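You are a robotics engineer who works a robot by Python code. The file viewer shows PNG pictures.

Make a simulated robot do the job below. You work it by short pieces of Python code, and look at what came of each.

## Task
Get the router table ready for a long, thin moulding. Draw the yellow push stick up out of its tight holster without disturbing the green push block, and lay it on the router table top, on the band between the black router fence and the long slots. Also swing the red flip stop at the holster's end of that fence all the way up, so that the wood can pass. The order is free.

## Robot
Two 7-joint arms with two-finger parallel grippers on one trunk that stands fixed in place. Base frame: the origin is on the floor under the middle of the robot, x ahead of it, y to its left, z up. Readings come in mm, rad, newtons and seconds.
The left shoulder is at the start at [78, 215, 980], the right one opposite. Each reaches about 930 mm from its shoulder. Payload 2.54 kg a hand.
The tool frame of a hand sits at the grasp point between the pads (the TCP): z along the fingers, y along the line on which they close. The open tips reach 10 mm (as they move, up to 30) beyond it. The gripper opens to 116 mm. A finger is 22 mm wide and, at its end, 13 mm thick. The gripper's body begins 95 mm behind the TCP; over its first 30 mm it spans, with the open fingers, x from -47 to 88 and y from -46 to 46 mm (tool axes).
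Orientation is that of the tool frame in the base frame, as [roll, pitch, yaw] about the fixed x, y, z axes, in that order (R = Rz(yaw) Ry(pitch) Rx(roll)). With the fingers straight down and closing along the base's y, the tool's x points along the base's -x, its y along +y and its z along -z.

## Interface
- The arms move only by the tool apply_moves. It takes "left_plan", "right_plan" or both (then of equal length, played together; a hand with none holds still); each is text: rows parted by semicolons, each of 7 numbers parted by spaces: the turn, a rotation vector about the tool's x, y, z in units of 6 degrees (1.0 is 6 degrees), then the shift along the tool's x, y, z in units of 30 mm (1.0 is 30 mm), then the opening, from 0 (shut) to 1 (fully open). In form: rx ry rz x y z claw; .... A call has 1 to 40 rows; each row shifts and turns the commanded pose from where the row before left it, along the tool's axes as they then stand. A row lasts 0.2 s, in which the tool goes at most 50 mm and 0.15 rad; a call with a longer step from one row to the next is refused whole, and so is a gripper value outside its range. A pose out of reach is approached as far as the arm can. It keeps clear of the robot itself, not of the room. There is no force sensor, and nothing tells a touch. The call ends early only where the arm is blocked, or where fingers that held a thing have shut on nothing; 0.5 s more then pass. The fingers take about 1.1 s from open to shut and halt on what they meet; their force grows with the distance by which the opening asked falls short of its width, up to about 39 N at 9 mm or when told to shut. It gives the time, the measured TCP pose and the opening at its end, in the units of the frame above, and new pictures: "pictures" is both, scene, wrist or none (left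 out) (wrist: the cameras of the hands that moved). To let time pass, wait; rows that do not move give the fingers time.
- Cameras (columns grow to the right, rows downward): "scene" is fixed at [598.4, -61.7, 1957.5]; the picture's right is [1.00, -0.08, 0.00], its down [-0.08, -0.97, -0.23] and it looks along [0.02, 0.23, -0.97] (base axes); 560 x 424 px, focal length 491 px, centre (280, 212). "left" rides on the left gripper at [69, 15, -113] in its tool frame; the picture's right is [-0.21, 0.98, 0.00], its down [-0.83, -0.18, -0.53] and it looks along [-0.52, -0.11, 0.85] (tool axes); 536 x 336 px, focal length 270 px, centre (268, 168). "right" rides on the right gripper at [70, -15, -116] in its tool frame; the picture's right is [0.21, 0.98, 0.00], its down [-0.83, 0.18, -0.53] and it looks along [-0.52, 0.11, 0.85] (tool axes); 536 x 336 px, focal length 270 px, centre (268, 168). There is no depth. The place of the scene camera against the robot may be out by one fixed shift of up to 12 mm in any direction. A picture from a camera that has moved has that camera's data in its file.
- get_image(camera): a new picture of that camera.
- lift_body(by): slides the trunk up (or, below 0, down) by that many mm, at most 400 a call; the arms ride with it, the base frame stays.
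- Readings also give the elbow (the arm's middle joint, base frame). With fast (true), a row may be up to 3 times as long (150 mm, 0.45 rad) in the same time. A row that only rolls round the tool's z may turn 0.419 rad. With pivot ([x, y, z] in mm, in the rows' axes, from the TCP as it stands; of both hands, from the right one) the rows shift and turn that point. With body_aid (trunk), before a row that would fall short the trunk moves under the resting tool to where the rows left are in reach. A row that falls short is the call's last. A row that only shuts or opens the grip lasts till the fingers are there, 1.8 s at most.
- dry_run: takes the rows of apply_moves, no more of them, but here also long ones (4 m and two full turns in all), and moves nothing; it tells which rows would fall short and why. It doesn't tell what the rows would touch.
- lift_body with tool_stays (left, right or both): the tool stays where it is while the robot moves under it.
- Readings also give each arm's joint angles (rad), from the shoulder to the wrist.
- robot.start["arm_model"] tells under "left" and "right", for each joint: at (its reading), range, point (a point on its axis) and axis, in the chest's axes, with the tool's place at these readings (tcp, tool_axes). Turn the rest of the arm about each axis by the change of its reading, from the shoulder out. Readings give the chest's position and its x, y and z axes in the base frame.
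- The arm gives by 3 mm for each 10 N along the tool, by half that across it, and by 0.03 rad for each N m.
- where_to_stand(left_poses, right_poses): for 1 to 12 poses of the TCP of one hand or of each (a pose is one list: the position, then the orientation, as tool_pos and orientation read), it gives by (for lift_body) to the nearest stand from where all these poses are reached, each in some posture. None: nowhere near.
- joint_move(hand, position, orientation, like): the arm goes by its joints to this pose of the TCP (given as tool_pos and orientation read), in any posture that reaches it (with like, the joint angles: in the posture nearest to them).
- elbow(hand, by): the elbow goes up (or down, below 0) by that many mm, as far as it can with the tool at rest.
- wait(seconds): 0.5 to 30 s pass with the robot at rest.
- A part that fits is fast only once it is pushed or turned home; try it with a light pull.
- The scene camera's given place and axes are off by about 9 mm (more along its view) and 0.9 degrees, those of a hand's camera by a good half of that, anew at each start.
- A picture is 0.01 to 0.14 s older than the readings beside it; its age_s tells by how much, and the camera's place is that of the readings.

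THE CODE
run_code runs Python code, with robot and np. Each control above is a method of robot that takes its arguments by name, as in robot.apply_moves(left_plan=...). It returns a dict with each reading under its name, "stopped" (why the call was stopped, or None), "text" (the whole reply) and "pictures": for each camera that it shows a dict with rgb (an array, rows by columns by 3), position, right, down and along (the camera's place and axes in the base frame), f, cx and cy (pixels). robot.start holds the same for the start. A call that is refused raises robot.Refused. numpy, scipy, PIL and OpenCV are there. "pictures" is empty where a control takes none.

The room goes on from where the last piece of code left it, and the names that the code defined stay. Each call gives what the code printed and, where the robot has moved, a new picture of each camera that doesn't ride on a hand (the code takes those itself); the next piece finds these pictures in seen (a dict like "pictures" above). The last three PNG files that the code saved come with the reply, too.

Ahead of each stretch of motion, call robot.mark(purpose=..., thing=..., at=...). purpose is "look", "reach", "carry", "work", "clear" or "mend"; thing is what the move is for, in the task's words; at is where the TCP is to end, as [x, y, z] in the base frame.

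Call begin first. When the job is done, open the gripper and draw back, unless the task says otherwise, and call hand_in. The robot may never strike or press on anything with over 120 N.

Request:
begin()

```text
The code runs in /workdir/runs/start0.
t: 0.0
left_tool_pos: [317.5, 363.2, 1131.7]
left_orientation: [-3.141, 0.0, 3.141]
left_opening: 115.9
left_joint angles: [0.284, 2.327, 0.342, 1.73, 2.484, -1.967, 0.38]
left_elbow: [30.4, 466.6, 1222.5]
right_tool_pos: [333.6, 14.1, 1212.2]
right_orientation: [3.14, -0.001, -3.14]
right_opening: 116.0
right_joint angles: [2.662, 0.216, -1.602, 1.271, -0.543, 2.011, -1.857]
right_elbow: [235.4, -271.8, 1287.6]
trunk travel left (down, up): [-217.0, 72.0]
chest position: [48.6, 0.3, 979.8]
chest axes: [[1.0, 0.0, 0.0], [0.0, 1.0, 0.0], [0.0, 0.0, 1.0]]
at 0 s; pictures: scene
```

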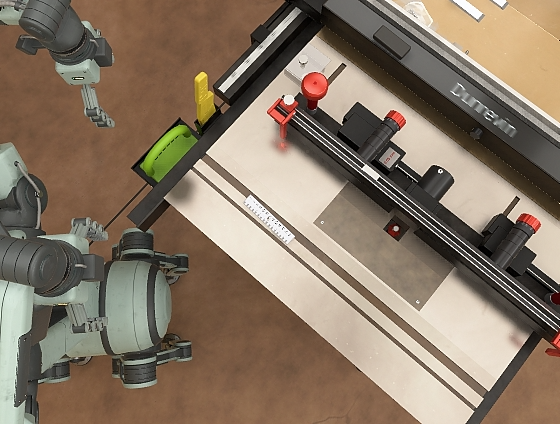

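```python
from PIL import Image
import json
print(robot.start.keys())
print(robot.start['text'])
print(robot.start['arm_model'])
P={}
for c in ['scene','left','right']:
    r=robot.get_image(camera=c)
    p=r['pictures'][c]; P[c]=p
    print(c,{k:v for k,v in p.items() if k!='rgb'})
    im=Image.fromarray(p['rgb']); im.resize((im.width*2,im.height*2),Image.LANCZOS).save(c+'.png')
```

```text
dict_keys(['stopped', 'text', 't', 'left_tool_pos', 'left_orientation', 'left_opening', 'left_joint angles', 'left_elbow', 'right_tool_pos', 'right_orientation', 'right_opening', 'right_joint angles', 'right_elbow', 'trunk travel left (down, up)', 'chest position', 'chest axes', 'pictures', 'arm_model'])
t: 0.0
left_tool_pos: [317.5, 363.2, 1131.7]
left_orientation: [-3.141, 0.0, 3.141]
left_opening: 115.9
left_joint angles: [0.284, 2.327, 0.342, 1.73, 2.484, -1.967, 0.38]
left_elbow: [30.4, 466.6, 1222.5]
right_tool_pos: [333.6, 14.1, 1212.2]
right_orientation: [3.14, -0.001, -3.14]
right_opening: 116.0
right_joint angles: [2.662, 0.216, -1.602, 1.271, -0.543, 2.011, -1.857]
right_elbow: [235.4, -271.8, 1287.6]
trunk travel left (down, up): [-217.0, 72.0]
chest position: [48.6, 0.3, 979.8]
chest axes: [[1.0, 0.0, 0.0], [0.0, 1.0, 0.0], [0.0, 0.0, 1.0]]
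{'left': {'at': [0.28397, 2.3274, 0.34156, 1.73014, 2.48343, -1.96768, 0.38083], 'range': [[-1.15192, 2.96706], [-0.40143, 2.56563], [-2.56563, 2.56563], [0.03491, 2.51327], [-2.86234, 2.86234], [-2.00713, 2.00713], [-3.00197, 3.00197]], 'point': [[30.0, 150.6, 0.0], [30.0, 215.0, 0.0], [9.8, 291.4, 69.2], [-20.6, 464.9, 240.6], [71.5, 441.3, 297.3], [269.4, 362.1, 386.7], [269.4, 362.1, 331.7]], 'axis': [[0.0, -1.0, 0.0], [0.96, 0.0, 0.2801], [0.1923, -0.7272, -0.6589], [0.5135, 0.6468, -0.564], [-0.8562, 0.3424, -0.3869], [-0.3713, -0.9285, 0.0], [-0.0004, 0.0001, 1.0]], 'slides': [False, False, False, False, False, False, False], 'tcp': [269.5, 362.1, 151.7], 'tool_axes': [[-1.0, -0.0003, -0.0004], [-0.0003, 1.0, -0.0001], [0.0004, -0.0001, -1.0]]}, 'right': {'at': [2.66163, 0.21694, -1.60221, 1.26973, -0.54297, 2.00992, -1.85668], 'range': [[-1.15192, 2.96706], [-0.40143, 2.56563], [-2.56563, 2.56563], [0.03491, 2.51327], [-2.86234, 2.86234], [-2.00713, 2.00713], [-3.00197, 3.00197]], 'point': [[30.0, -150.6, 0.0], [30.0, -215.0, 0.0], [77.4, -237.6, 90.9], [190.4, -270.8, 306.7], [226.0, -186.3, 368.5], [285.0, 14.5, 466.8], [285.0, 14.5, 411.8]], 'axis': [[0.0, -1.0, 0.0], [0.887, 0.0, -0.4618], [0.451, -0.2153, 0.8662], [-0.8834, 0.0307, 0.4676], [0.2552, 0.8683, 0.4253], [-0.9594, 0.282, 0.0], [0.0, 0.0001, -1.0]], 'slides': [False, False, False, False, False, False, False], 'tcp': [285.0, 14.5, 231.8], 'tool_axes': [[-1.0, 0.0, 0.0], [0.0, 1.0, 0.0001], [0.0, 0.0001, -1.0]]}}
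scene {'position': array([ 598.4,  -61.7, 1957.5]), 'right': array([ 0.997 , -0.0777,  0.    ]), 'down': array([-0.0757, -0.9712, -0.226 ]), 'along': array([ 0.0176,  0.2253, -0.9741]), 'f': 491.0, 'cx': 280.0, 'cy': 212.0, 'age_s': 0.107}
left {'position': array([ 248.6,  377.4, 1244.5]), 'right': array([ 2.136e-01,  9.770e-01, -6.000e-04]), 'down': array([ 0.8259, -0.1802,  0.5341]), 'along': array([ 0.5217, -0.1146, -0.8453]), 'f': 270.1, 'cx': 268.0, 'cy': 168.0, 'age_s': 0.098}
right {'position': array([ 262.9,   -2. , 1328.7]), 'right': array([-2.131e-01,  9.770e-01,  4.000e-04]), 'down': array([0.8261, 0.18  , 0.5339]), 'along': array([ 0.5216,  0.1141, -0.8455]), 'f': 270.1, 'cx': 268.0, 'cy': 168.0, 'age_s': 0.104}
at 0 s; pictures: scene.png, left.png, right.png
```

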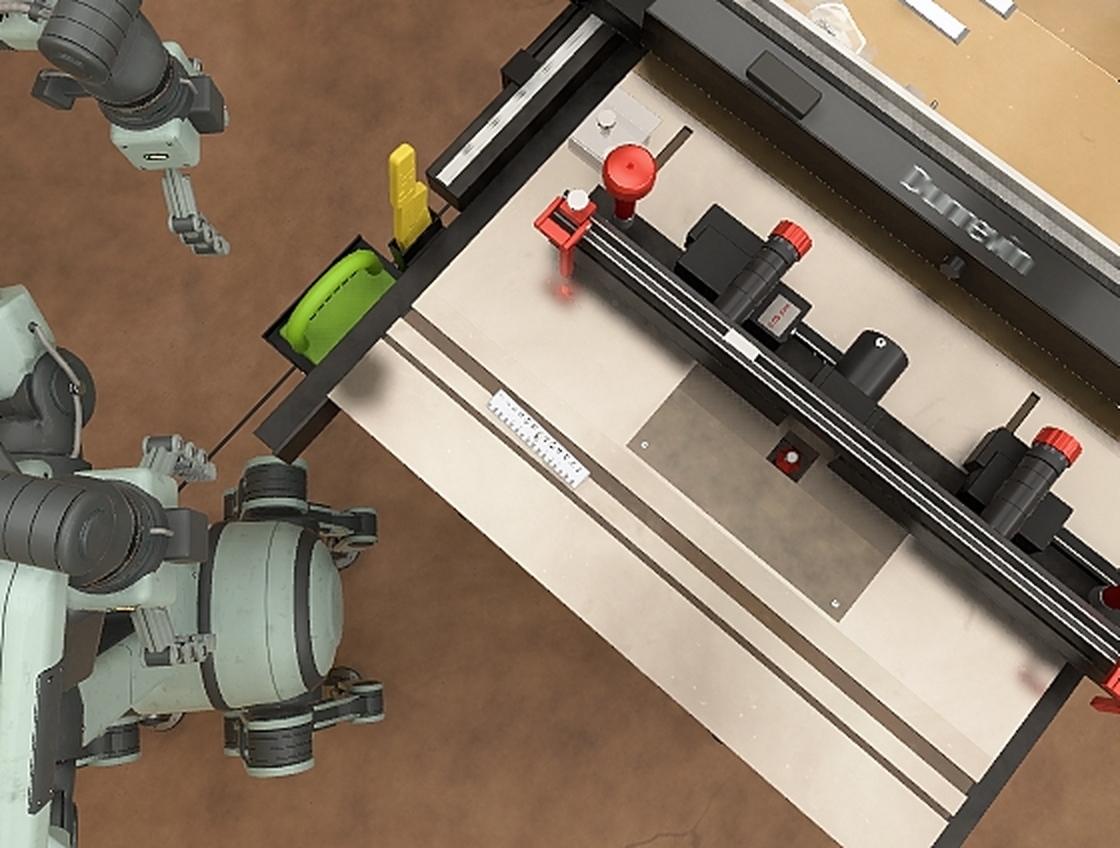

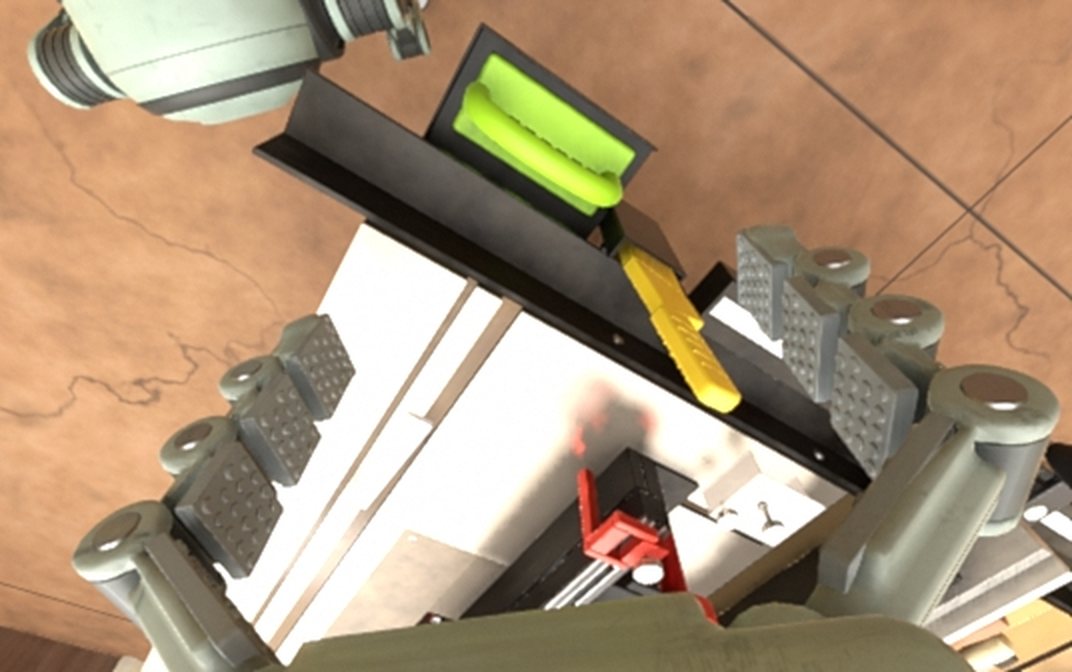

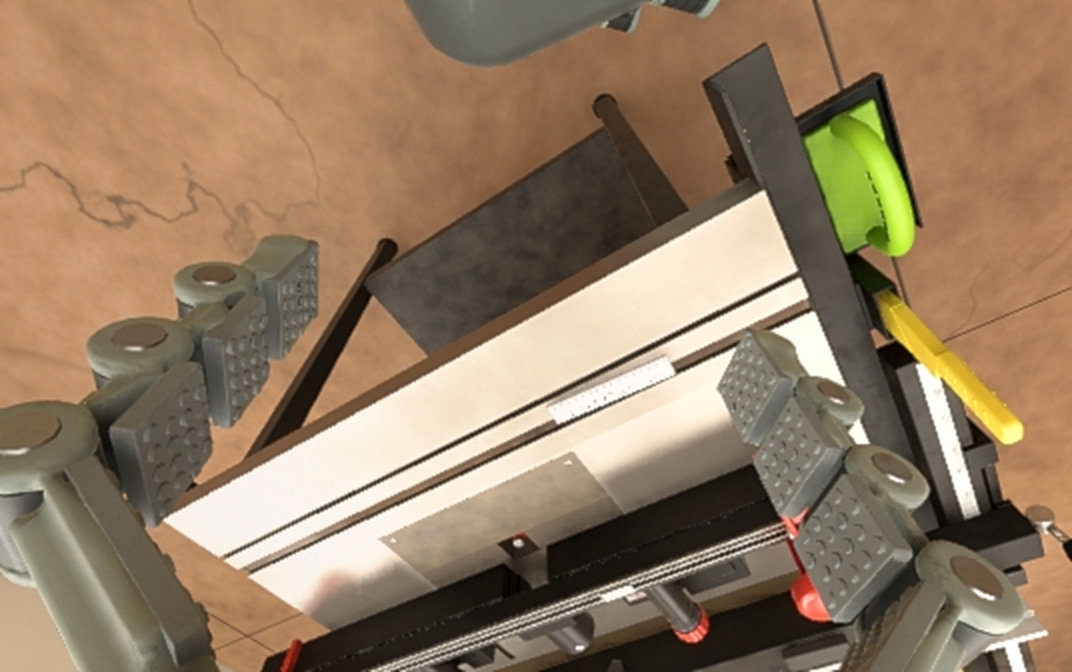

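```python
from PIL import ImageDraw
def crop(p,x0,y0,x1,y1,s,name,grid=10,gam=1.0):
    a=p['rgb']
    if gam!=1.0: a=(255*(a/255.)**gam).astype(np.uint8)
    im=Image.fromarray(a).crop((x0,y0,x1,y1)).resize(((x1-x0)*s,(y1-y0)*s),Image.BICUBIC)
    d=ImageDraw.Draw(im)
    if grid:
        for x in range((x0//grid+1)*grid,x1,grid):
            X=(x-x0)*s; d.line([(X,0),(X,8)],fill=(0,255,255)); d.text((X-8,9),str(x),fill=(0,255,255))
        for y in range((y0//grid+1)*grid,y1,grid):
            Y=(y-y0)*s; d.line([(0,Y),(8,Y)],fill=(0,255,255)); d.text((10,Y-5),str(y),fill=(0,255,255))
    im.save(name)
crop(P['scene'],170,50,340,180,7,'a.png',gam=0.7)
crop(P['left'],260,90,400,320,5,'b.png',gam=0.7)
crop(P['right'],380,100,530,320,5,'c.png',gam=0.7)
```

```text
at 0 s; pictures: a.png, b.png, c.png
```

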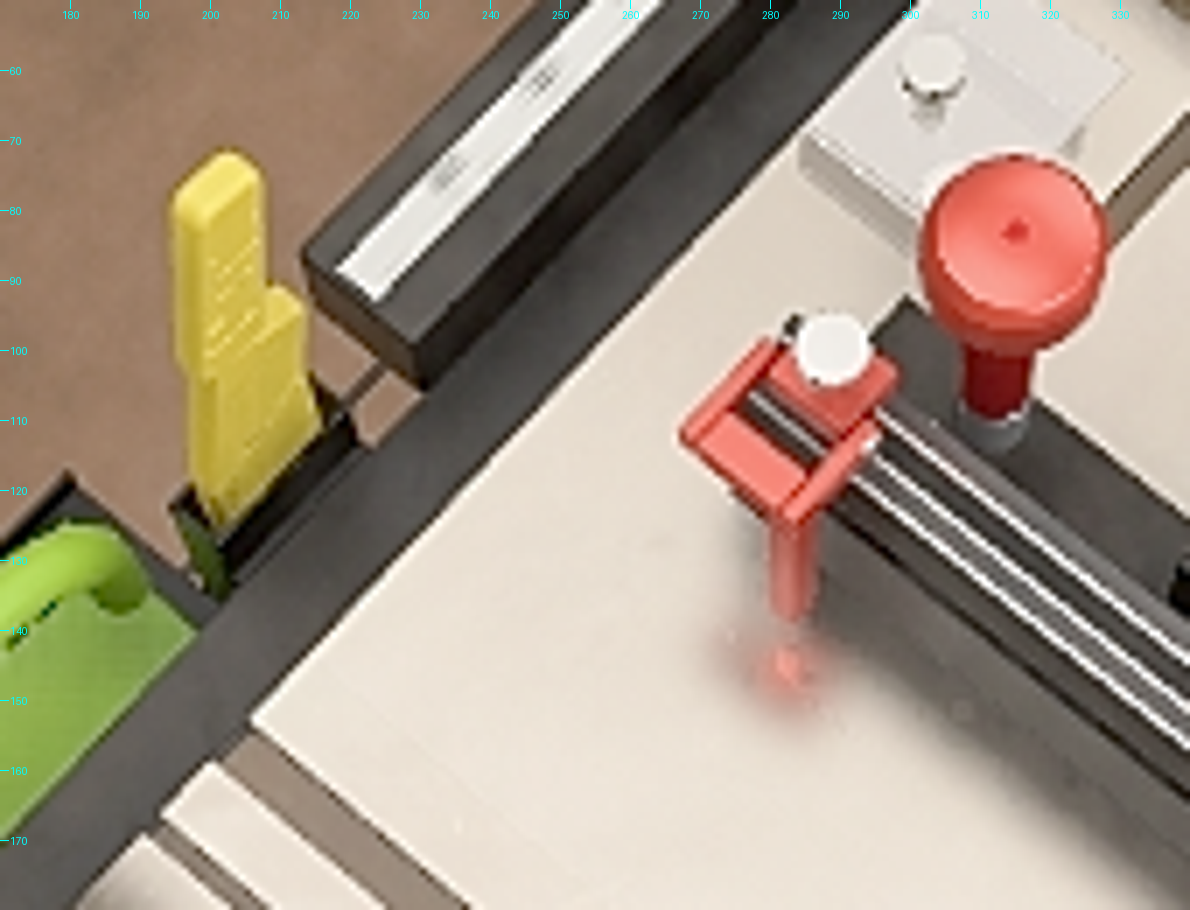

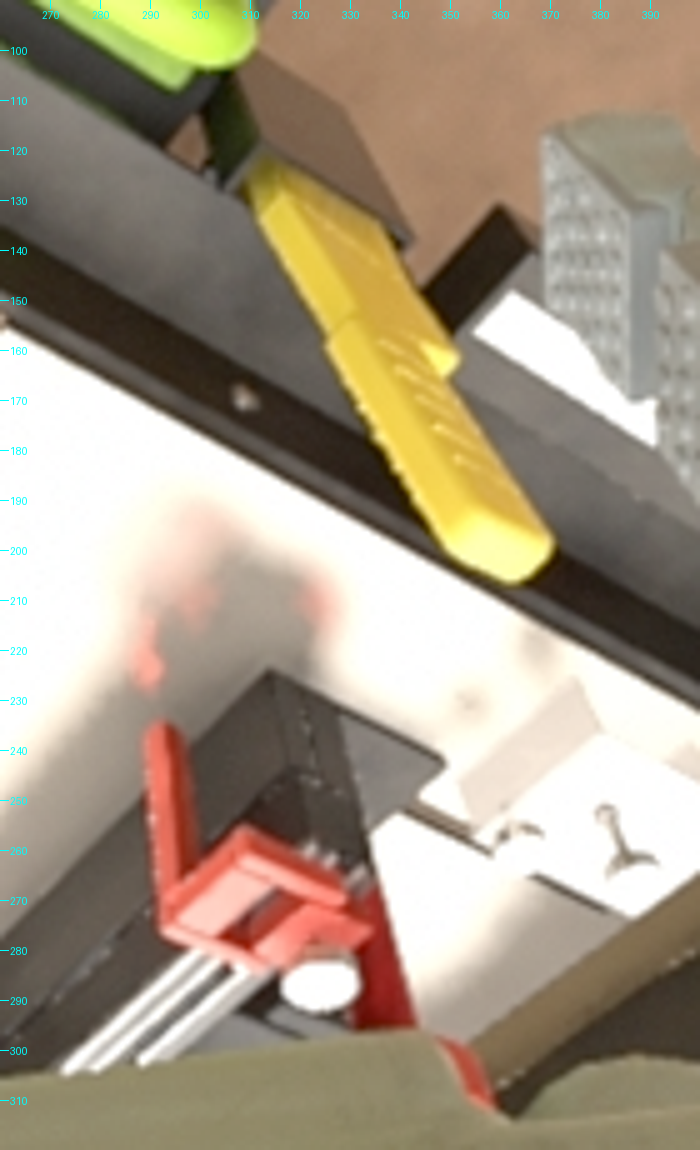

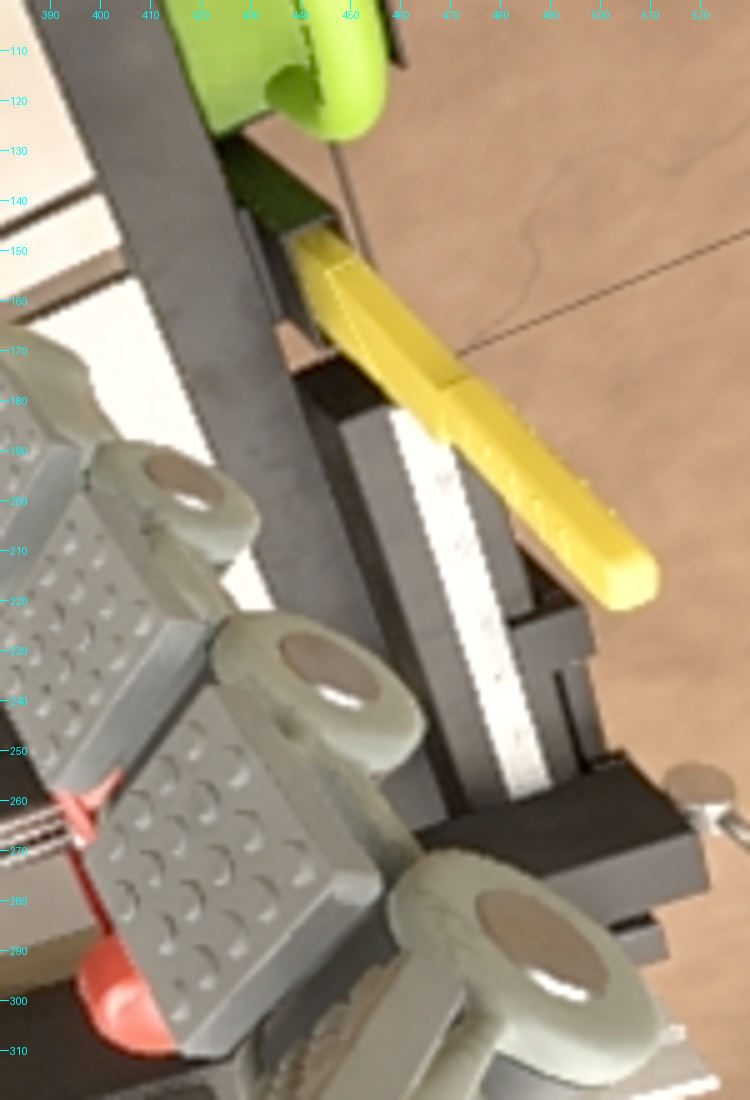

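```python
crop(P['scene'],110,100,330,260,5,'a.png',gam=0.8)
crop(P['left'],110,0,340,300,4,'b.png',gam=1.0)
crop(P['right'],240,10,480,290,4,'c.png',gam=0.8)
```

```text
at 0 s; pictures: a.png, b.png, c.png
```

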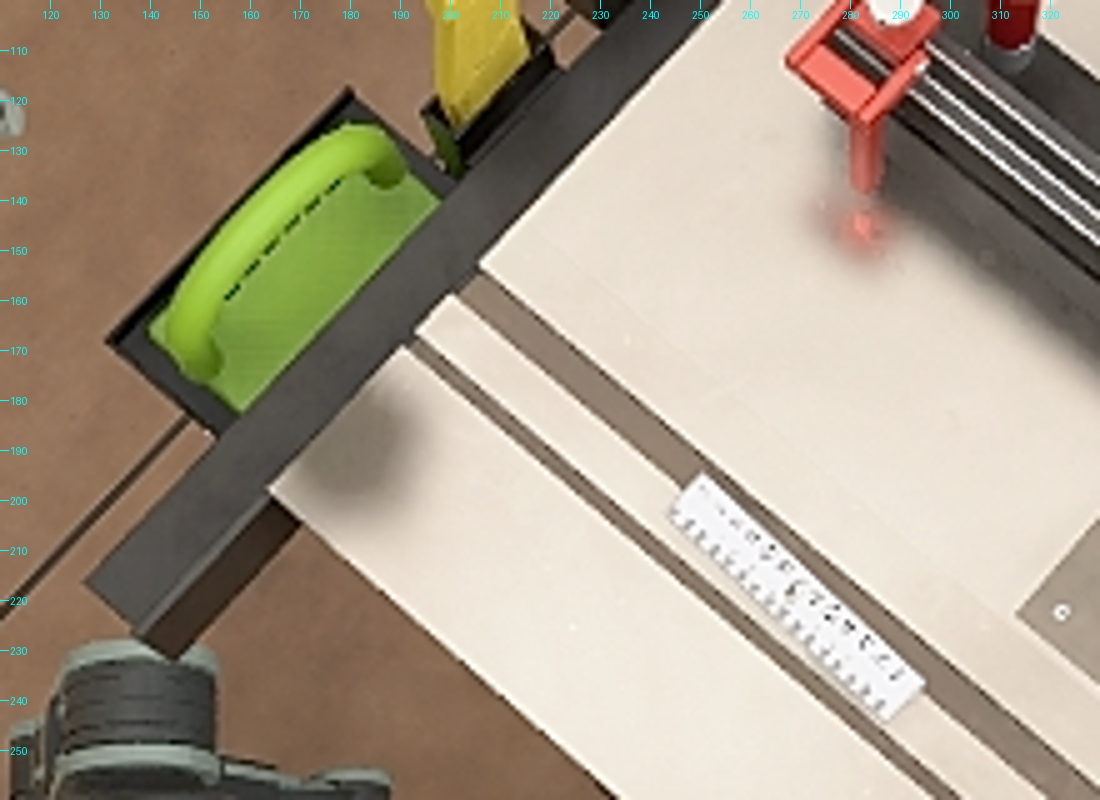

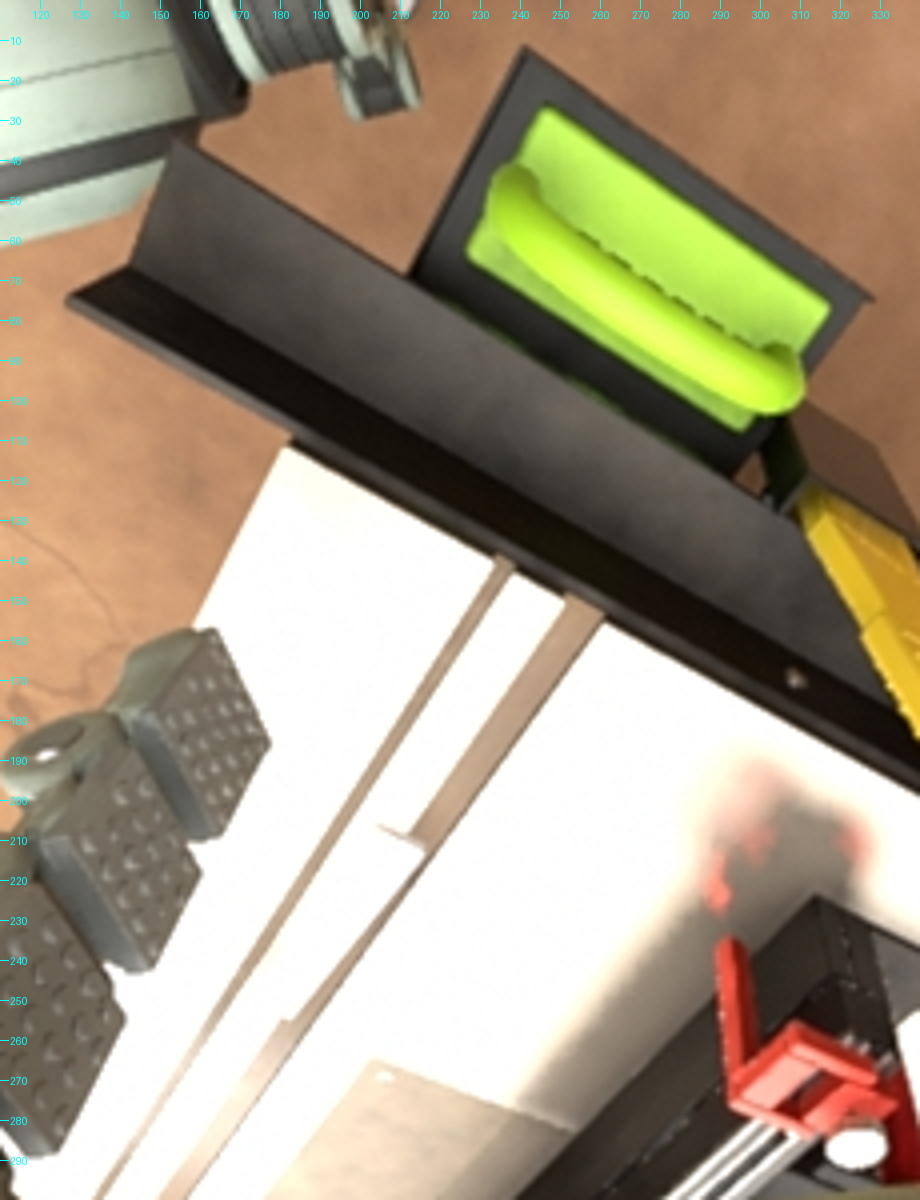

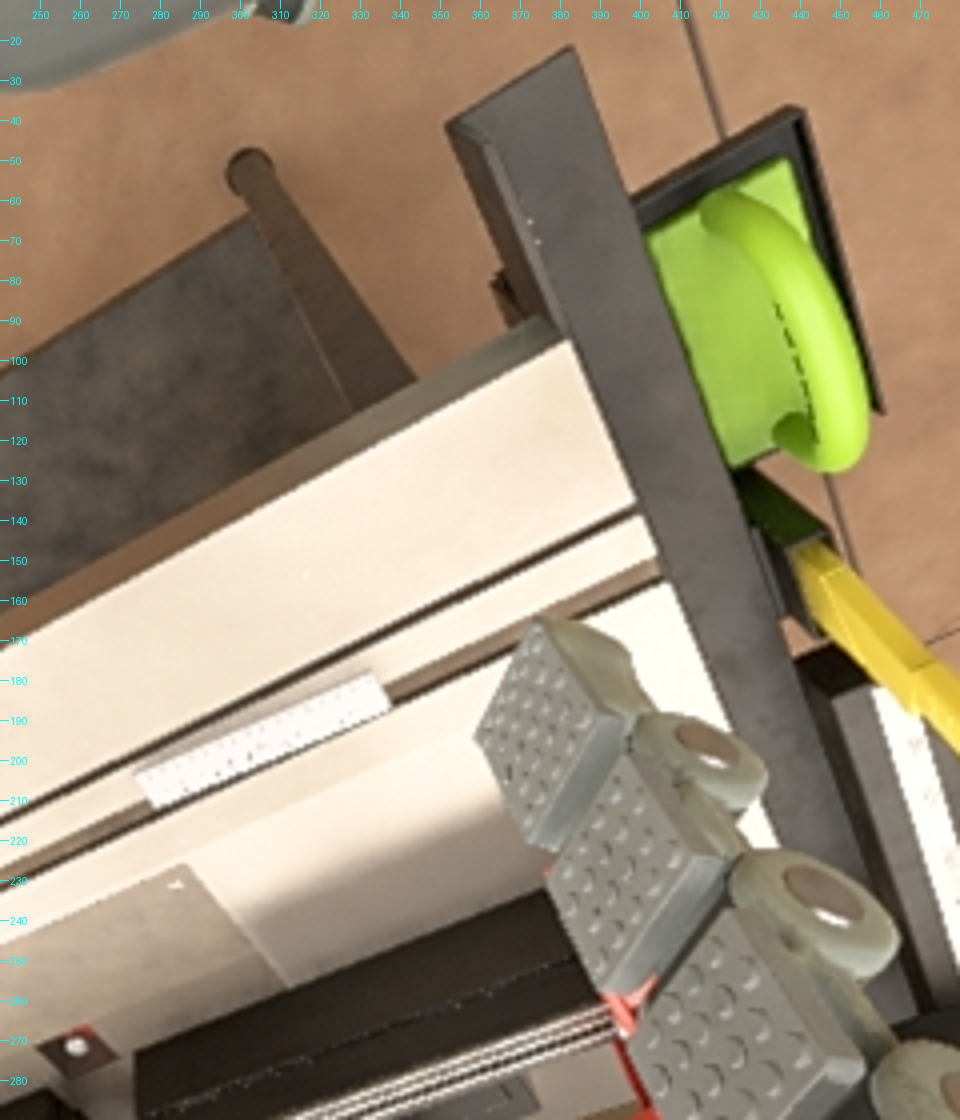

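```python
from scipy.spatial.transform import Rotation as Rot
from scipy.optimize import least_squares
np.set_printoptions(precision=1,suppress=True,linewidth=150)
obs={
'corner':{'scene':(163.6,197.6),'left':(181.3,111.5),'right':(382.3,94.5)},
's1a':{'scene':(190.4,169),'left':(234,139),'right':(399,135)},
's1b':{'scene':(193,166),'left':(238.5,142.5),'right':(400,138.7)},
's2a':{'scene':(200.3,158.7),'left':(251.2,149.7),'right':(404.3,148.7)},
's2b':{'scene':(205.8,152.6),'left':(261.5,155.3),'right':(407,155.3)},
'plate1':{'scene':(313,222.5),'left':(203.2,264.5),'right':(286.3,225.5)},
'screw':{'scene':(322.3,222.2),'left':(206,268.7),'right':(284,231)},
'bit':{'scene':(396,228.7),'right':(259,271.3)},
'rail1':{'scene':(126.5,216.3),'left':(154,34.5),'right':(382.7,21)},
'rail2':{'scene':(137.5,227.5),'left':(126,75),'right':(361.5,46)},
'tray1':{'scene':(130.7,168),'left':(241,11),'right':(441,37)},
'tray2':{'scene':(179.8,117),'left':(329,74.5),'right':(461.3,113.5)},
'top':{'scene':(200.3,76.3),'left':(360,199.5),'right':(506.3,215.5)},
'knob':{'scene':(289,99.7),'left':(324,286.8)},
'ftip':{'scene':(283,137.5),'left':(292.3,234.5)},
'fA':{'scene':(267,112),'left':(309,258)},
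'fB':{'scene':(283,123.5),'left':(292.5,275)},
'fC':{'scene':(279.5,98.7),'left':(328.5,269)},
'fD':{'scene':(298.3,103),'left':(334,276)},
'step':{'scene':(210.5,92.5),'left':(349,162)},
'junc':{'scene':(198.3,103.3),'left':(328,155),'right':(470.5,176)},
'hol1':{'scene':(194,122.3),'left':(312,118),'right':(446.5,142.5)},
'hol2':{'scene':(214,102.5),'left':(342.5,138.5)},
'fbase':{'scene':(299,92),'left':(349,242.5)},
'tube':{'scene':(213,86.5),'left':(367,141)},
}
def camR(p): return np.array([p['right'],p['down'],p['along']])
def adj(p,d):
    q=dict(p); R=camR(p)@Rot.from_rotvec(d[3:]).as_matrix().T
    q['right'],q['down'],q['along']=R; q['position']=np.array(p['position'])+d[:3]; return q
def proj(p,X):
    v=(np.asarray(X,float)-p['position'])@camR(p).T
    return np.stack([p['cx']+p['f']*v[...,0]/v[...,2],p['cy']+p['f']*v[...,1]/v[...,2]],-1)
def ray(p,uv):
    v=np.array([(uv[0]-p['cx'])/p['f'],(uv[1]-p['cy'])/p['f'],1])@camR(p); return v/np.linalg.norm(v)
def tri(lst):
    A=np.zeros((3,3));b=np.zeros(3)
    for p,uv in lst:
        d=ray(p,uv);M=np.eye(3)-np.outer(d,d);A+=M;b+=M@p['position']
    return np.linalg.solve(A,b)
def onz(p,uv,z):
    d=ray(p,uv); return p['position']+d*(z-p['position'][2])/d[2]
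names=list(obs); cams=['scene','left','right']
X0=np.array([tri([(P[c],uv) for c,uv in obs[n].items()]) for n in names])
flat=['corner','s1a','s1b','s2a','s2b','plate1','screw']
def res(x):
    D=x[:18].reshape(3,6);X=x[18:].reshape(-1,3);r=[]
    C={c:adj(P[c],D[i]) for i,c in enumerate(cams)}
    for n,Xi in zip(names,X):
        for c,uv in obs[n].items(): r+=list((proj(C[c],Xi)-uv)/0.6)
    r+=list(D[0,:3]/8)+list(D[0,3:]/0.01)
    for i in (1,2): r+=list(D[i,:3]/3)+list(D[i,3:]/0.006)
    z=np.array([X[names.index(n),2] for n in flat]); r+=list((z-z.mean())/0.5)
    return np.array(r)
s=least_squares(res,np.r_[np.zeros(18),X0.ravel()],loss='soft_l1',x_scale='jac')
D=s.x[:18].reshape(3,6);X=s.x[18:].reshape(-1,3)
C={c:adj(P[c],D[i]) for i,c in enumerate(cams)}
print(D[:,:3],np.degrees(D[:,3:]))
for n,a,b in zip(names,X0,X): print(n,a,b,[ (proj(C[c],b)-uv) for c,uv in obs[n].items()])
```

```text
[[ 2.8 -5.6 -5.7]
 [-0.2  1.3  7.2]
 [-0.2 -0.5 -3. ]] [[-1.  -0.1 -0.1]
 [ 0.2  0.3 -0.1]
 [-0.2 -0.1  0.2]]
corner [357.4 229.4 874.6] [360.1 220.7 860.6] [array([ 0.1, -0.1]), array([-0.1, -0.5]), array([-0.1,  0.4])]
s1a [419.7 292.3 872.8] [423.3 284.8 860.5] [array([-0.2, -0.3]), array([-0.1,  0.8]), array([ 0.1, -0.4])]
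s1b [426.3 297.9 873.7] [430.2 290.5 860.6] [array([0.1, 0.1]), array([-0. ,  0.3]), array([ 0.2, -0.3])]
s2a [443.5 314.5 874. ] [447.5 307.6 860.6] [array([-0.1, -0.2]), array([0.2, 0.4]), array([-0.2, -0.7])]
s2b [456.9 328.1 872.7] [461.  321.2 860.6] [array([-0.1, -0.1]), array([-0.1,  0.2]), array([ 0.1, -0.1])]
plate1 [688.7 145.  872.3] [696.3 135.8 860.8] [array([0.6, 0. ]), array([ 0.1, -1.3]), array([-0.1, -0.1])]
screw [709.3 144.3 868.8] [715.7 135.1 860.6] [array([-0.1, -0. ]), array([-0. ,  0.1]), array([-0.1,  0.1])]
bit [877.8 119.7 863.3] [881.7 107.8 856. ] [array([-0., -0.]), array([-0., -0.])]
rail1 [255.1 207.7 810.7] [254.9 198.8 791.6] [array([0.3, 0.2]), array([-0.2, -0.7]), array([0.1, 0.7])]
rail2 [294.5 168.7 862.6] [295.4 158.5 848.5] [array([-0.2, -0.1]), array([0.1, 0.1]), array([-0.1, -0.1])]
tray1 [255.4 338.4 775.3] [254.6 333.7 752.4] [array([-0.1, -0.2]), array([-0.1, -0.2]), array([-0.1,  0.2])]
tray2 [381.2 464.7 771.2] [383.7 461.7 752.9] [array([-0.3,  0.1]), array([ 0.1, -0. ]), array([-0.2,  0.1])]
top [471.6 450.7 998.9] [474.9 444.2 992. ] [array([0.2, 0.4]), array([-0.1, -0.4]), array([0.2, 0.7])]
knob [650.3 392.5 988.7] [658.6 382.9 979.6] [array([-0. ,  0.1]), array([0., 0.])]
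ftip [633.4 351.3 884.5] [643.5 341.2 869. ] [array([ 0.1, -0.1]), array([-0.1, -0. ])]
fA [600.9 377.4 969.6] [609.9 367.7 958.1] [array([-0. ,  0.2]), array([0.1, 0. ])]
fB [632.5 346.4 973. ] [641.8 335.5 962. ] [array([-0.2,  0.8]), array([0.5, 0.1])]
fC [630.9 404.7 971.9] [639.4 395.4 961.6] [array([ 0. , -0.1]), array([-0., -0.])]
fD [674.4 407.9 951.2] [681.8 402.9 945.5] [array([ 0.1, -5.7]), array([-0.7, -0.1])]
step [475.2 460.4 914.3] [483.3 455.3 893.5] [array([ 0. , -0.1]), array([-0.1, -0. ])]
junc [451.9 428.8 919.1] [455.3 423.3 908.6] [array([-0.3, -0. ]), array([0.2, 0.2]), array([-0.2, -0.2])]
hol1 [427.8 419.7 835. ] [431.5 415.3 819.3] [array([0.3, 0.2]), array([0. , 0.3]), array([ 0.4, -0.5])]
hol2 [473.6 467.8 845.7] [481.8 463.8 817.9] [array([-0.1,  0.5]), array([0.3, 0.1])]
fbase [681.2 458.6 883.6] [690.2 450.1 869.8] [array([-0.1,  0.6]), array([0.4, 0.1])]
tube [476.4 502.3 861.7] [484.2 499.3 837.9] [array([ 0.1, -0.5]), array([-0.3, -0.1])]
at 0 s; pictures: none, as the robot has not moved
```

```python
import cv2
for k in ['fD']: obs.pop(k)
names=list(obs)
X0=np.array([tri([(P[c],uv) for c,uv in obs[n].items()]) for n in names])
s=least_squares(res,np.r_[np.zeros(18),X0.ravel()],x_scale='jac')
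D=s.x[:18].reshape(3,6);X=s.x[18:].reshape(-1,3)
C={c:adj(P[c],D[i]) for i,c in enumerate(cams)}
print(D[:,:3],np.degrees(D[:,3:]))
PT=dict(zip(names,X))
O=PT['corner'].copy(); ZT=O[2]; O[2]=0
e=onz(C['scene'],(422,423.5),ZT)-PT['corner']; print('u ang',np.degrees(np.arctan2(e[1],e[0])))
e2=onz(C['scene'],(319,34),ZT)-PT['corner']; print('v ang',np.degrees(np.arctan2(e2[1],e2[0])))
th=np.arctan2(e[1],e[0]); U=np.array([np.cos(th),np.sin(th),0]);V=np.array([-np.sin(th),np.cos(th),0]);Z=np.array([0,0,1.])
def W(u,v,z): return O+u*U+v*V+z*Z
def T(x): x=np.asarray(x)-O; return np.array([x@U,x@V,x@Z])
for n in names: print(n,PT[n],T(PT[n]))
def rect(p,o,a,b,ar,br,s,gam=0.8,grid=20):
    aa=np.arange(ar[0],ar[1],1/s);bb=np.arange(br[1],br[0],-1/s)
    G=o+aa[None,:,None]*a+bb[:,None,None]*b
    uv=proj(p,G).astype(np.float32)-0.5
    im=cv2.remap(p['rgb'],uv[...,0],uv[...,1],cv2.INTER_CUBIC)
    im=Image.fromarray((255*(im/255.)**gam).astype(np.uint8)); d=ImageDraw.Draw(im,'RGBA')
    for x in range(int(np.ceil(ar[0]/grid))*grid,int(ar[1]),grid):
        d.line([((x-ar[0])*s,0),((x-ar[0])*s,im.height)],fill=(0,255,255,60)); d.text(((x-ar[0])*s+2,2),str(x),fill=(0,160,255))
    for y in range(int(np.ceil(br[0]/grid))*grid,int(br[1]),grid):
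        d.line([(0,(br[1]-y)*s),(im.width,(br[1]-y)*s)],fill=(0,255,255,60)); d.text((2,(br[1]-y)*s+2),str(y),fill=(0,160,255))
    return im
def side(*ims):
    o=Image.new('RGB',(sum(i.width for i in ims),max(i.height for i in ims)));x=0
    for i in ims: o.paste(i,(x,0));x+=i.width
    return o
side(rect(C['scene'],W(-70,0,0),V,Z,(160,300),(740,1020),3),rect(C['left'],W(-84,0,0),V,Z,(160,300),(740,1020),3),rect(C['right'],W(-70,0,0),V,Z,(160,300),(740,1020),3)).save('a.png')
rect(C['scene'],W(0,0,ZT),U,V,(-200,900),(-100,600),1.2,grid=50).save('b.png')
```

```text
[[ 4.  -7.9 -6.4]
 [-0.5  1.7  5. ]
 [-0.1 -0.6 -4.1]] [[-0.9 -0.  -0.1]
 [ 0.2  0.3 -0.1]
 [-0.3  0.   0.1]]
u ang -45.32390363495356
v ang 44.34185054204546
corner [360.1 221.  857. ] [  0.   0. 857.]
s1a [423.5 285.3 856.9] [ -1.2  90.3 856.9]
s1b [430.5 291.  857. ] [ -0.4  99.3 857. ]
s2a [447.9 308.1 857. ] [ -0.3 123.7 857. ]
s2b [461.4 321.8 856.9] [ -0.5 142.9 856.9]
plate1 [697.8 135.5 857.3] [298.1 180.  857.3]
screw [717. 135. 857.] [312.  193.3 857. ]
bit [883.2 107.3 852.7] [448.6 292.  852.7]
rail1 [254.5 199.  787.6] [-58.6 -90.6 787.6]
rail2 [295.2 158.6 844.7] [ -1.3 -90.  844.7]
tray1 [254.2 334.5 748.2] [-155.2    4.5  748.2]
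tray2 [383.9 463.  748.4] [-155.4  187.1  748.4]
top [475.4 445.2 988.8] [-78.4 239.6 988.8]
knob [659.8 383.5 976.2] [ 95.1 327.4 976.2]
ftip [644.6 341.8 865.1] [114.1 287.3 865.1]
fA [611.  368.4 954.6] [ 71.5 282.  954.6]
fB [642.8 336.2 958.8] [116.8 282.  958.8]
fC [640.6 396.2 958.1] [ 72.6 322.6 958.1]
step [483.9 456.5 889.8] [-80.4 253.6 889.8]
junc [455.8 424.2 905.1] [-77.3 210.9 905.1]
hol1 [431.9 416.3 815.3] [-88.5 188.4 815.3]
hol2 [482.3 465.  814. ] [-87.6 258.5 814. ]
fbase [691.4 451.2 866.2] [ 69.2 397.4 866.2]
tube [484.8 500.6 833.8] [-111.2  285.3  833.8]
at 0 s; pictures: a.png, b.png
```

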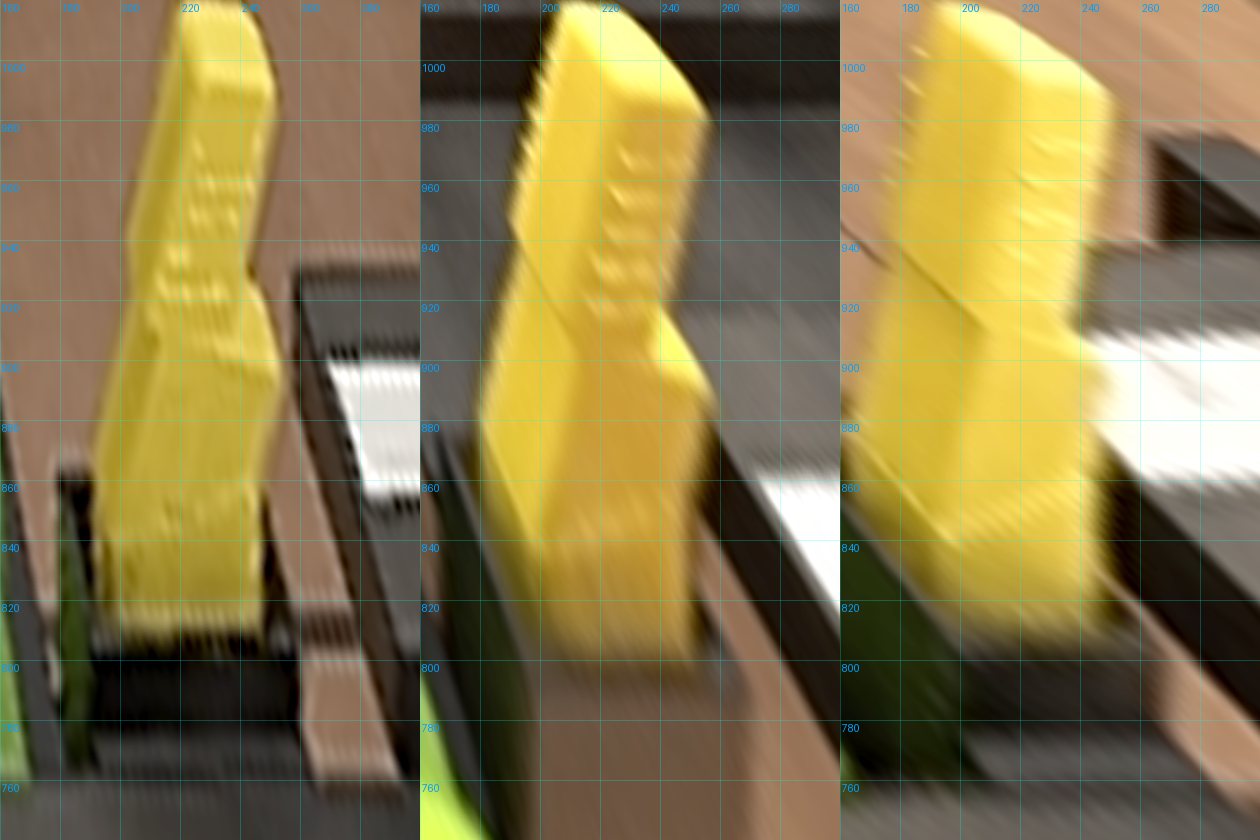

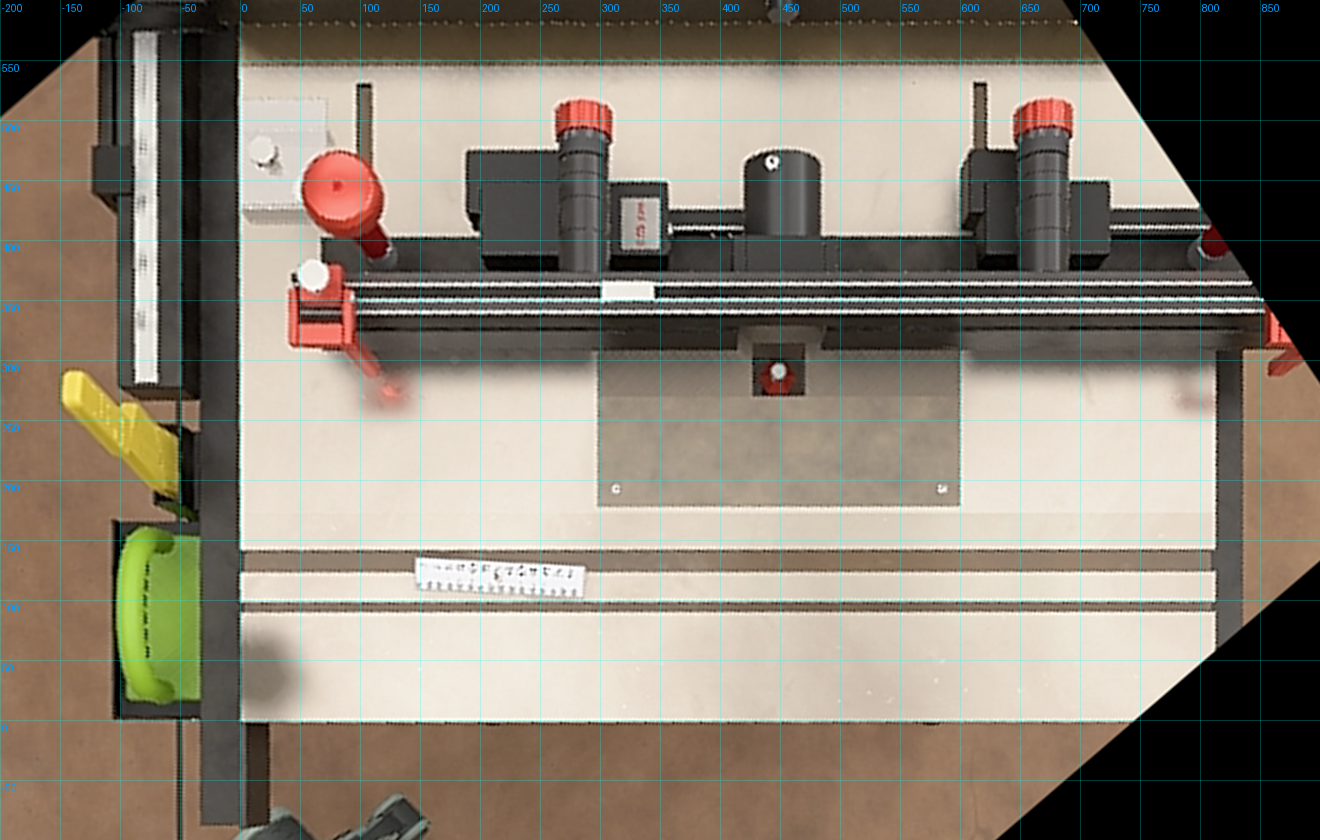

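```python
side(*[Image.open(n).copy() for n in [ (crop(P['left'],70,140,190,300,5,'t1.png'),'t1.png')[1], (crop(P['left'],355,100,475,260,5,'t2.png'),'t2.png')[1]]]).save('a.png')
crop(P['scene'],480,270,560,380,8,'b.png',gam=0.7)
rect(C['left'],W(-88,0,0),V,Z,(120,320),(620,900),3,gam=0.6).save('c.png')
def Rm(o): return Rot.from_euler('xyz',o).as_matrix()
def eul(R): return Rot.from_matrix(R).as_euler('xyz')
def rot(ax,deg): return Rot.from_rotvec(np.asarray(ax)*np.radians(deg)).as_matrix()
print(robot.dry_run(left_plan="0 0 15 1 0 0 1")['text'])
```

```text
every row is in reach
at 0 s; pictures: scene, a.png, b.png, c.png
```

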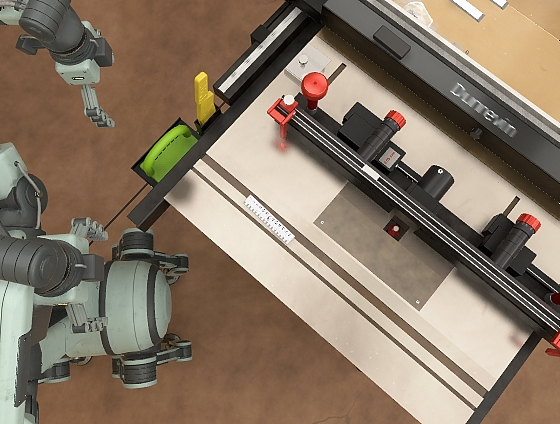

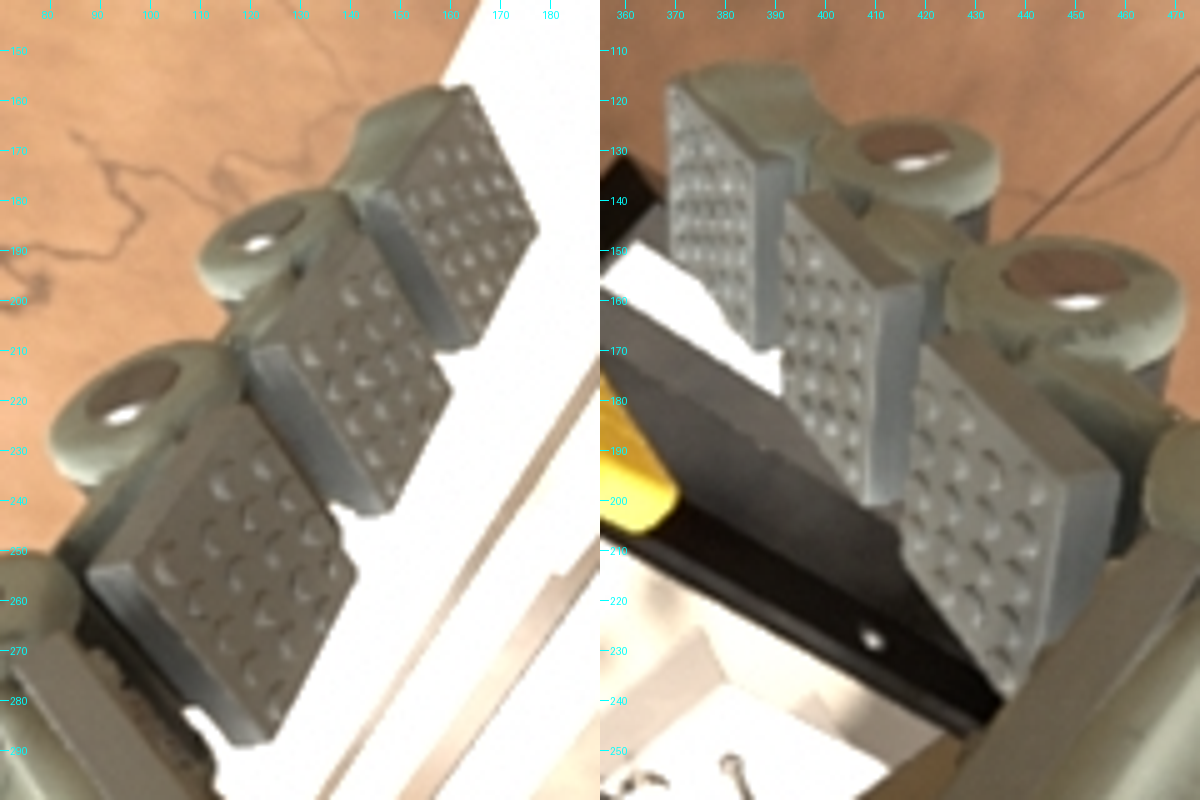

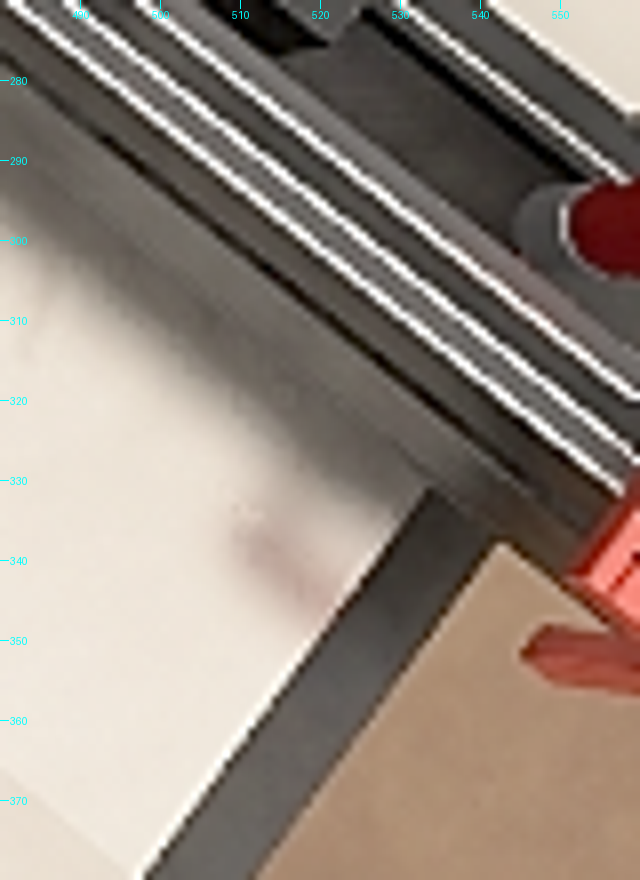

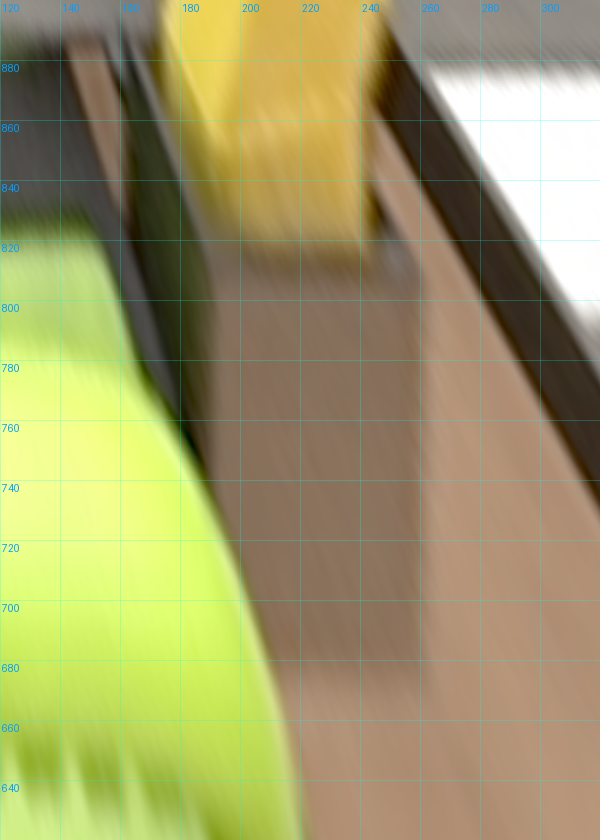

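```python
st=robot.start
def tool_pt(p,r,hand,uv,axis,val):
    R=Rm(r[hand+'_orientation']);t=np.array(r[hand+'_tool_pos'])
    o=R.T@(p['position']-t);d=R.T@ray(p,uv); return o+d*(val-o[axis])/d[axis]
for uv in [(164,157),(178,186),(165,209),(148,179)]: print(tool_pt(P['left'],st,'left',uv,1,-58))
for uv in [(368.5,116),(369,147),(385.5,169.5),(386,132)]: print(tool_pt(P['left'],st,'left',uv,1,58))
AM=st['arm_model']
def fk(hand,q,chest):
    m=AM[hand];R=np.eye(3);t=np.zeros(3);pts=[]
    for i in range(7):
        a=np.array(m['axis'][i]);p=np.array(m['point'][i]);Ri=Rot.from_rotvec(a*(q[i]-m['at'][i])).as_matrix()
        pts.append(R@p+t+chest)
        t=R@(p-Ri@p)+t;R=R@Ri
    return R@np.array(m['tcp'])+t+chest,R@np.array(m['tool_axes']).T,pts
def rows_from(p0,R0,poses):
    out=[]
    for p,R,c in poses:
        rv=Rot.from_matrix(R0.T@R).as_rotvec()/np.radians(6);d=R0.T@(p-p0)/30
        out.append(' '.join('%.4f'%x for x in [*rv,*d,c]));p0,R0=p,R
    return '; '.join(out)
def slerp(R0,R1,s): return R0@Rot.from_rotvec(Rot.from_matrix(R0.T@R1).as_rotvec()*s).as_matrix()
cmd={h:[np.array(st[h+'_tool_pos']),Rm(st[h+'_orientation']),1.0] for h in ['left','right']}
def frame(z,x):
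    z=z/np.linalg.norm(z);x=x-z*(x@z);x/=np.linalg.norm(x);return np.array([x,np.cross(z,x),z]).T
print(rot(V,90)@U, rot(U,-10)@Z@V)
for al in [0,15,30]:
  for sg in [1,-1]:
    a=np.radians(al)
    Rg=rot(U,-10)@frame(U*np.cos(a)-Z*np.sin(a),sg*Z)
    g=W(-90,230,940)
    Rp=rot(V,90)@Rg
    poses=[(g-Rg[:,2]*80,Rg,.6),(g,Rg,.6),(g+Z*210,Rg,.6),(W(200,220,1100),rot(V,45)@Rg,.6),(W(380,220,885),Rp,.6)]
    print(al,sg,robot.dry_run(left_plan=rows_from(*cmd['left'][:2],poses))['text'])
```

```text
[  8.3 -58.   16.7]
[-11.9 -58.   16.5]
[-10.5 -58.   -5.6]
[  9.1 -58.   -5.9]
[ 0.7 58.  33.6]
[-19.9  58.   33.8]
[-18.7  58.    6.4]
[ 3.2 58.   6.6]
[ 0. -0. -1.] 0.17364817766693033
0 1 left hand would fall short: row 5 (row 5: joint 4 at its end (1 is at the shoulder); short by 41.0 mm and 0.122 rad; no clear posture reaches the last pose from here; it does with the tool turned by [0.087, -0.524, 0.0] rad about the base axes; with body_aid the robot looks for a place from which the rows are in reach)
0 -1 left hand would fall short: row 5 (row 5: the arm is stretched; short by 44.0 mm and 0.122 rad; no clear posture reaches the last pose from here; it does with the tool turned by [0.087, -0.524, 0.0] rad about the base axes; with body_aid the robot looks for a place from which the rows are in reach)
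15 1 left hand would fall short: row 5 (row 5: the arm is stretched; short by 113.0 mm and 0.314 rad; no clear posture reaches the last pose from here; with body_aid the robot looks for a place from which the rows are in reach)
15 -1 left hand would fall short: row 5 (row 5: joint 4 at its end (1 is at the shoulder); short by 113.0 mm and 0.314 rad; no clear posture reaches the last pose from here; with body_aid the robot looks for a place from which the rows are in reach)
30 1 left hand would fall short: row 5 (row 5: joint 6 at its end (1 is at the shoulder); short by 193.0 mm and 0.541 rad; no clear posture reaches the last pose from here; with body_aid the robot looks for a place from which the rows are in reach)
30 -1 left hand would fall short: row 5 (row 5: joint 6 at its end (1 is at the shoulder); short by 193.0 mm and 0.541 rad; no clear posture reaches the last pose from here; with body_aid the robot looks for a place from which the rows are in reach)
at 0 s; pictures: scene
```

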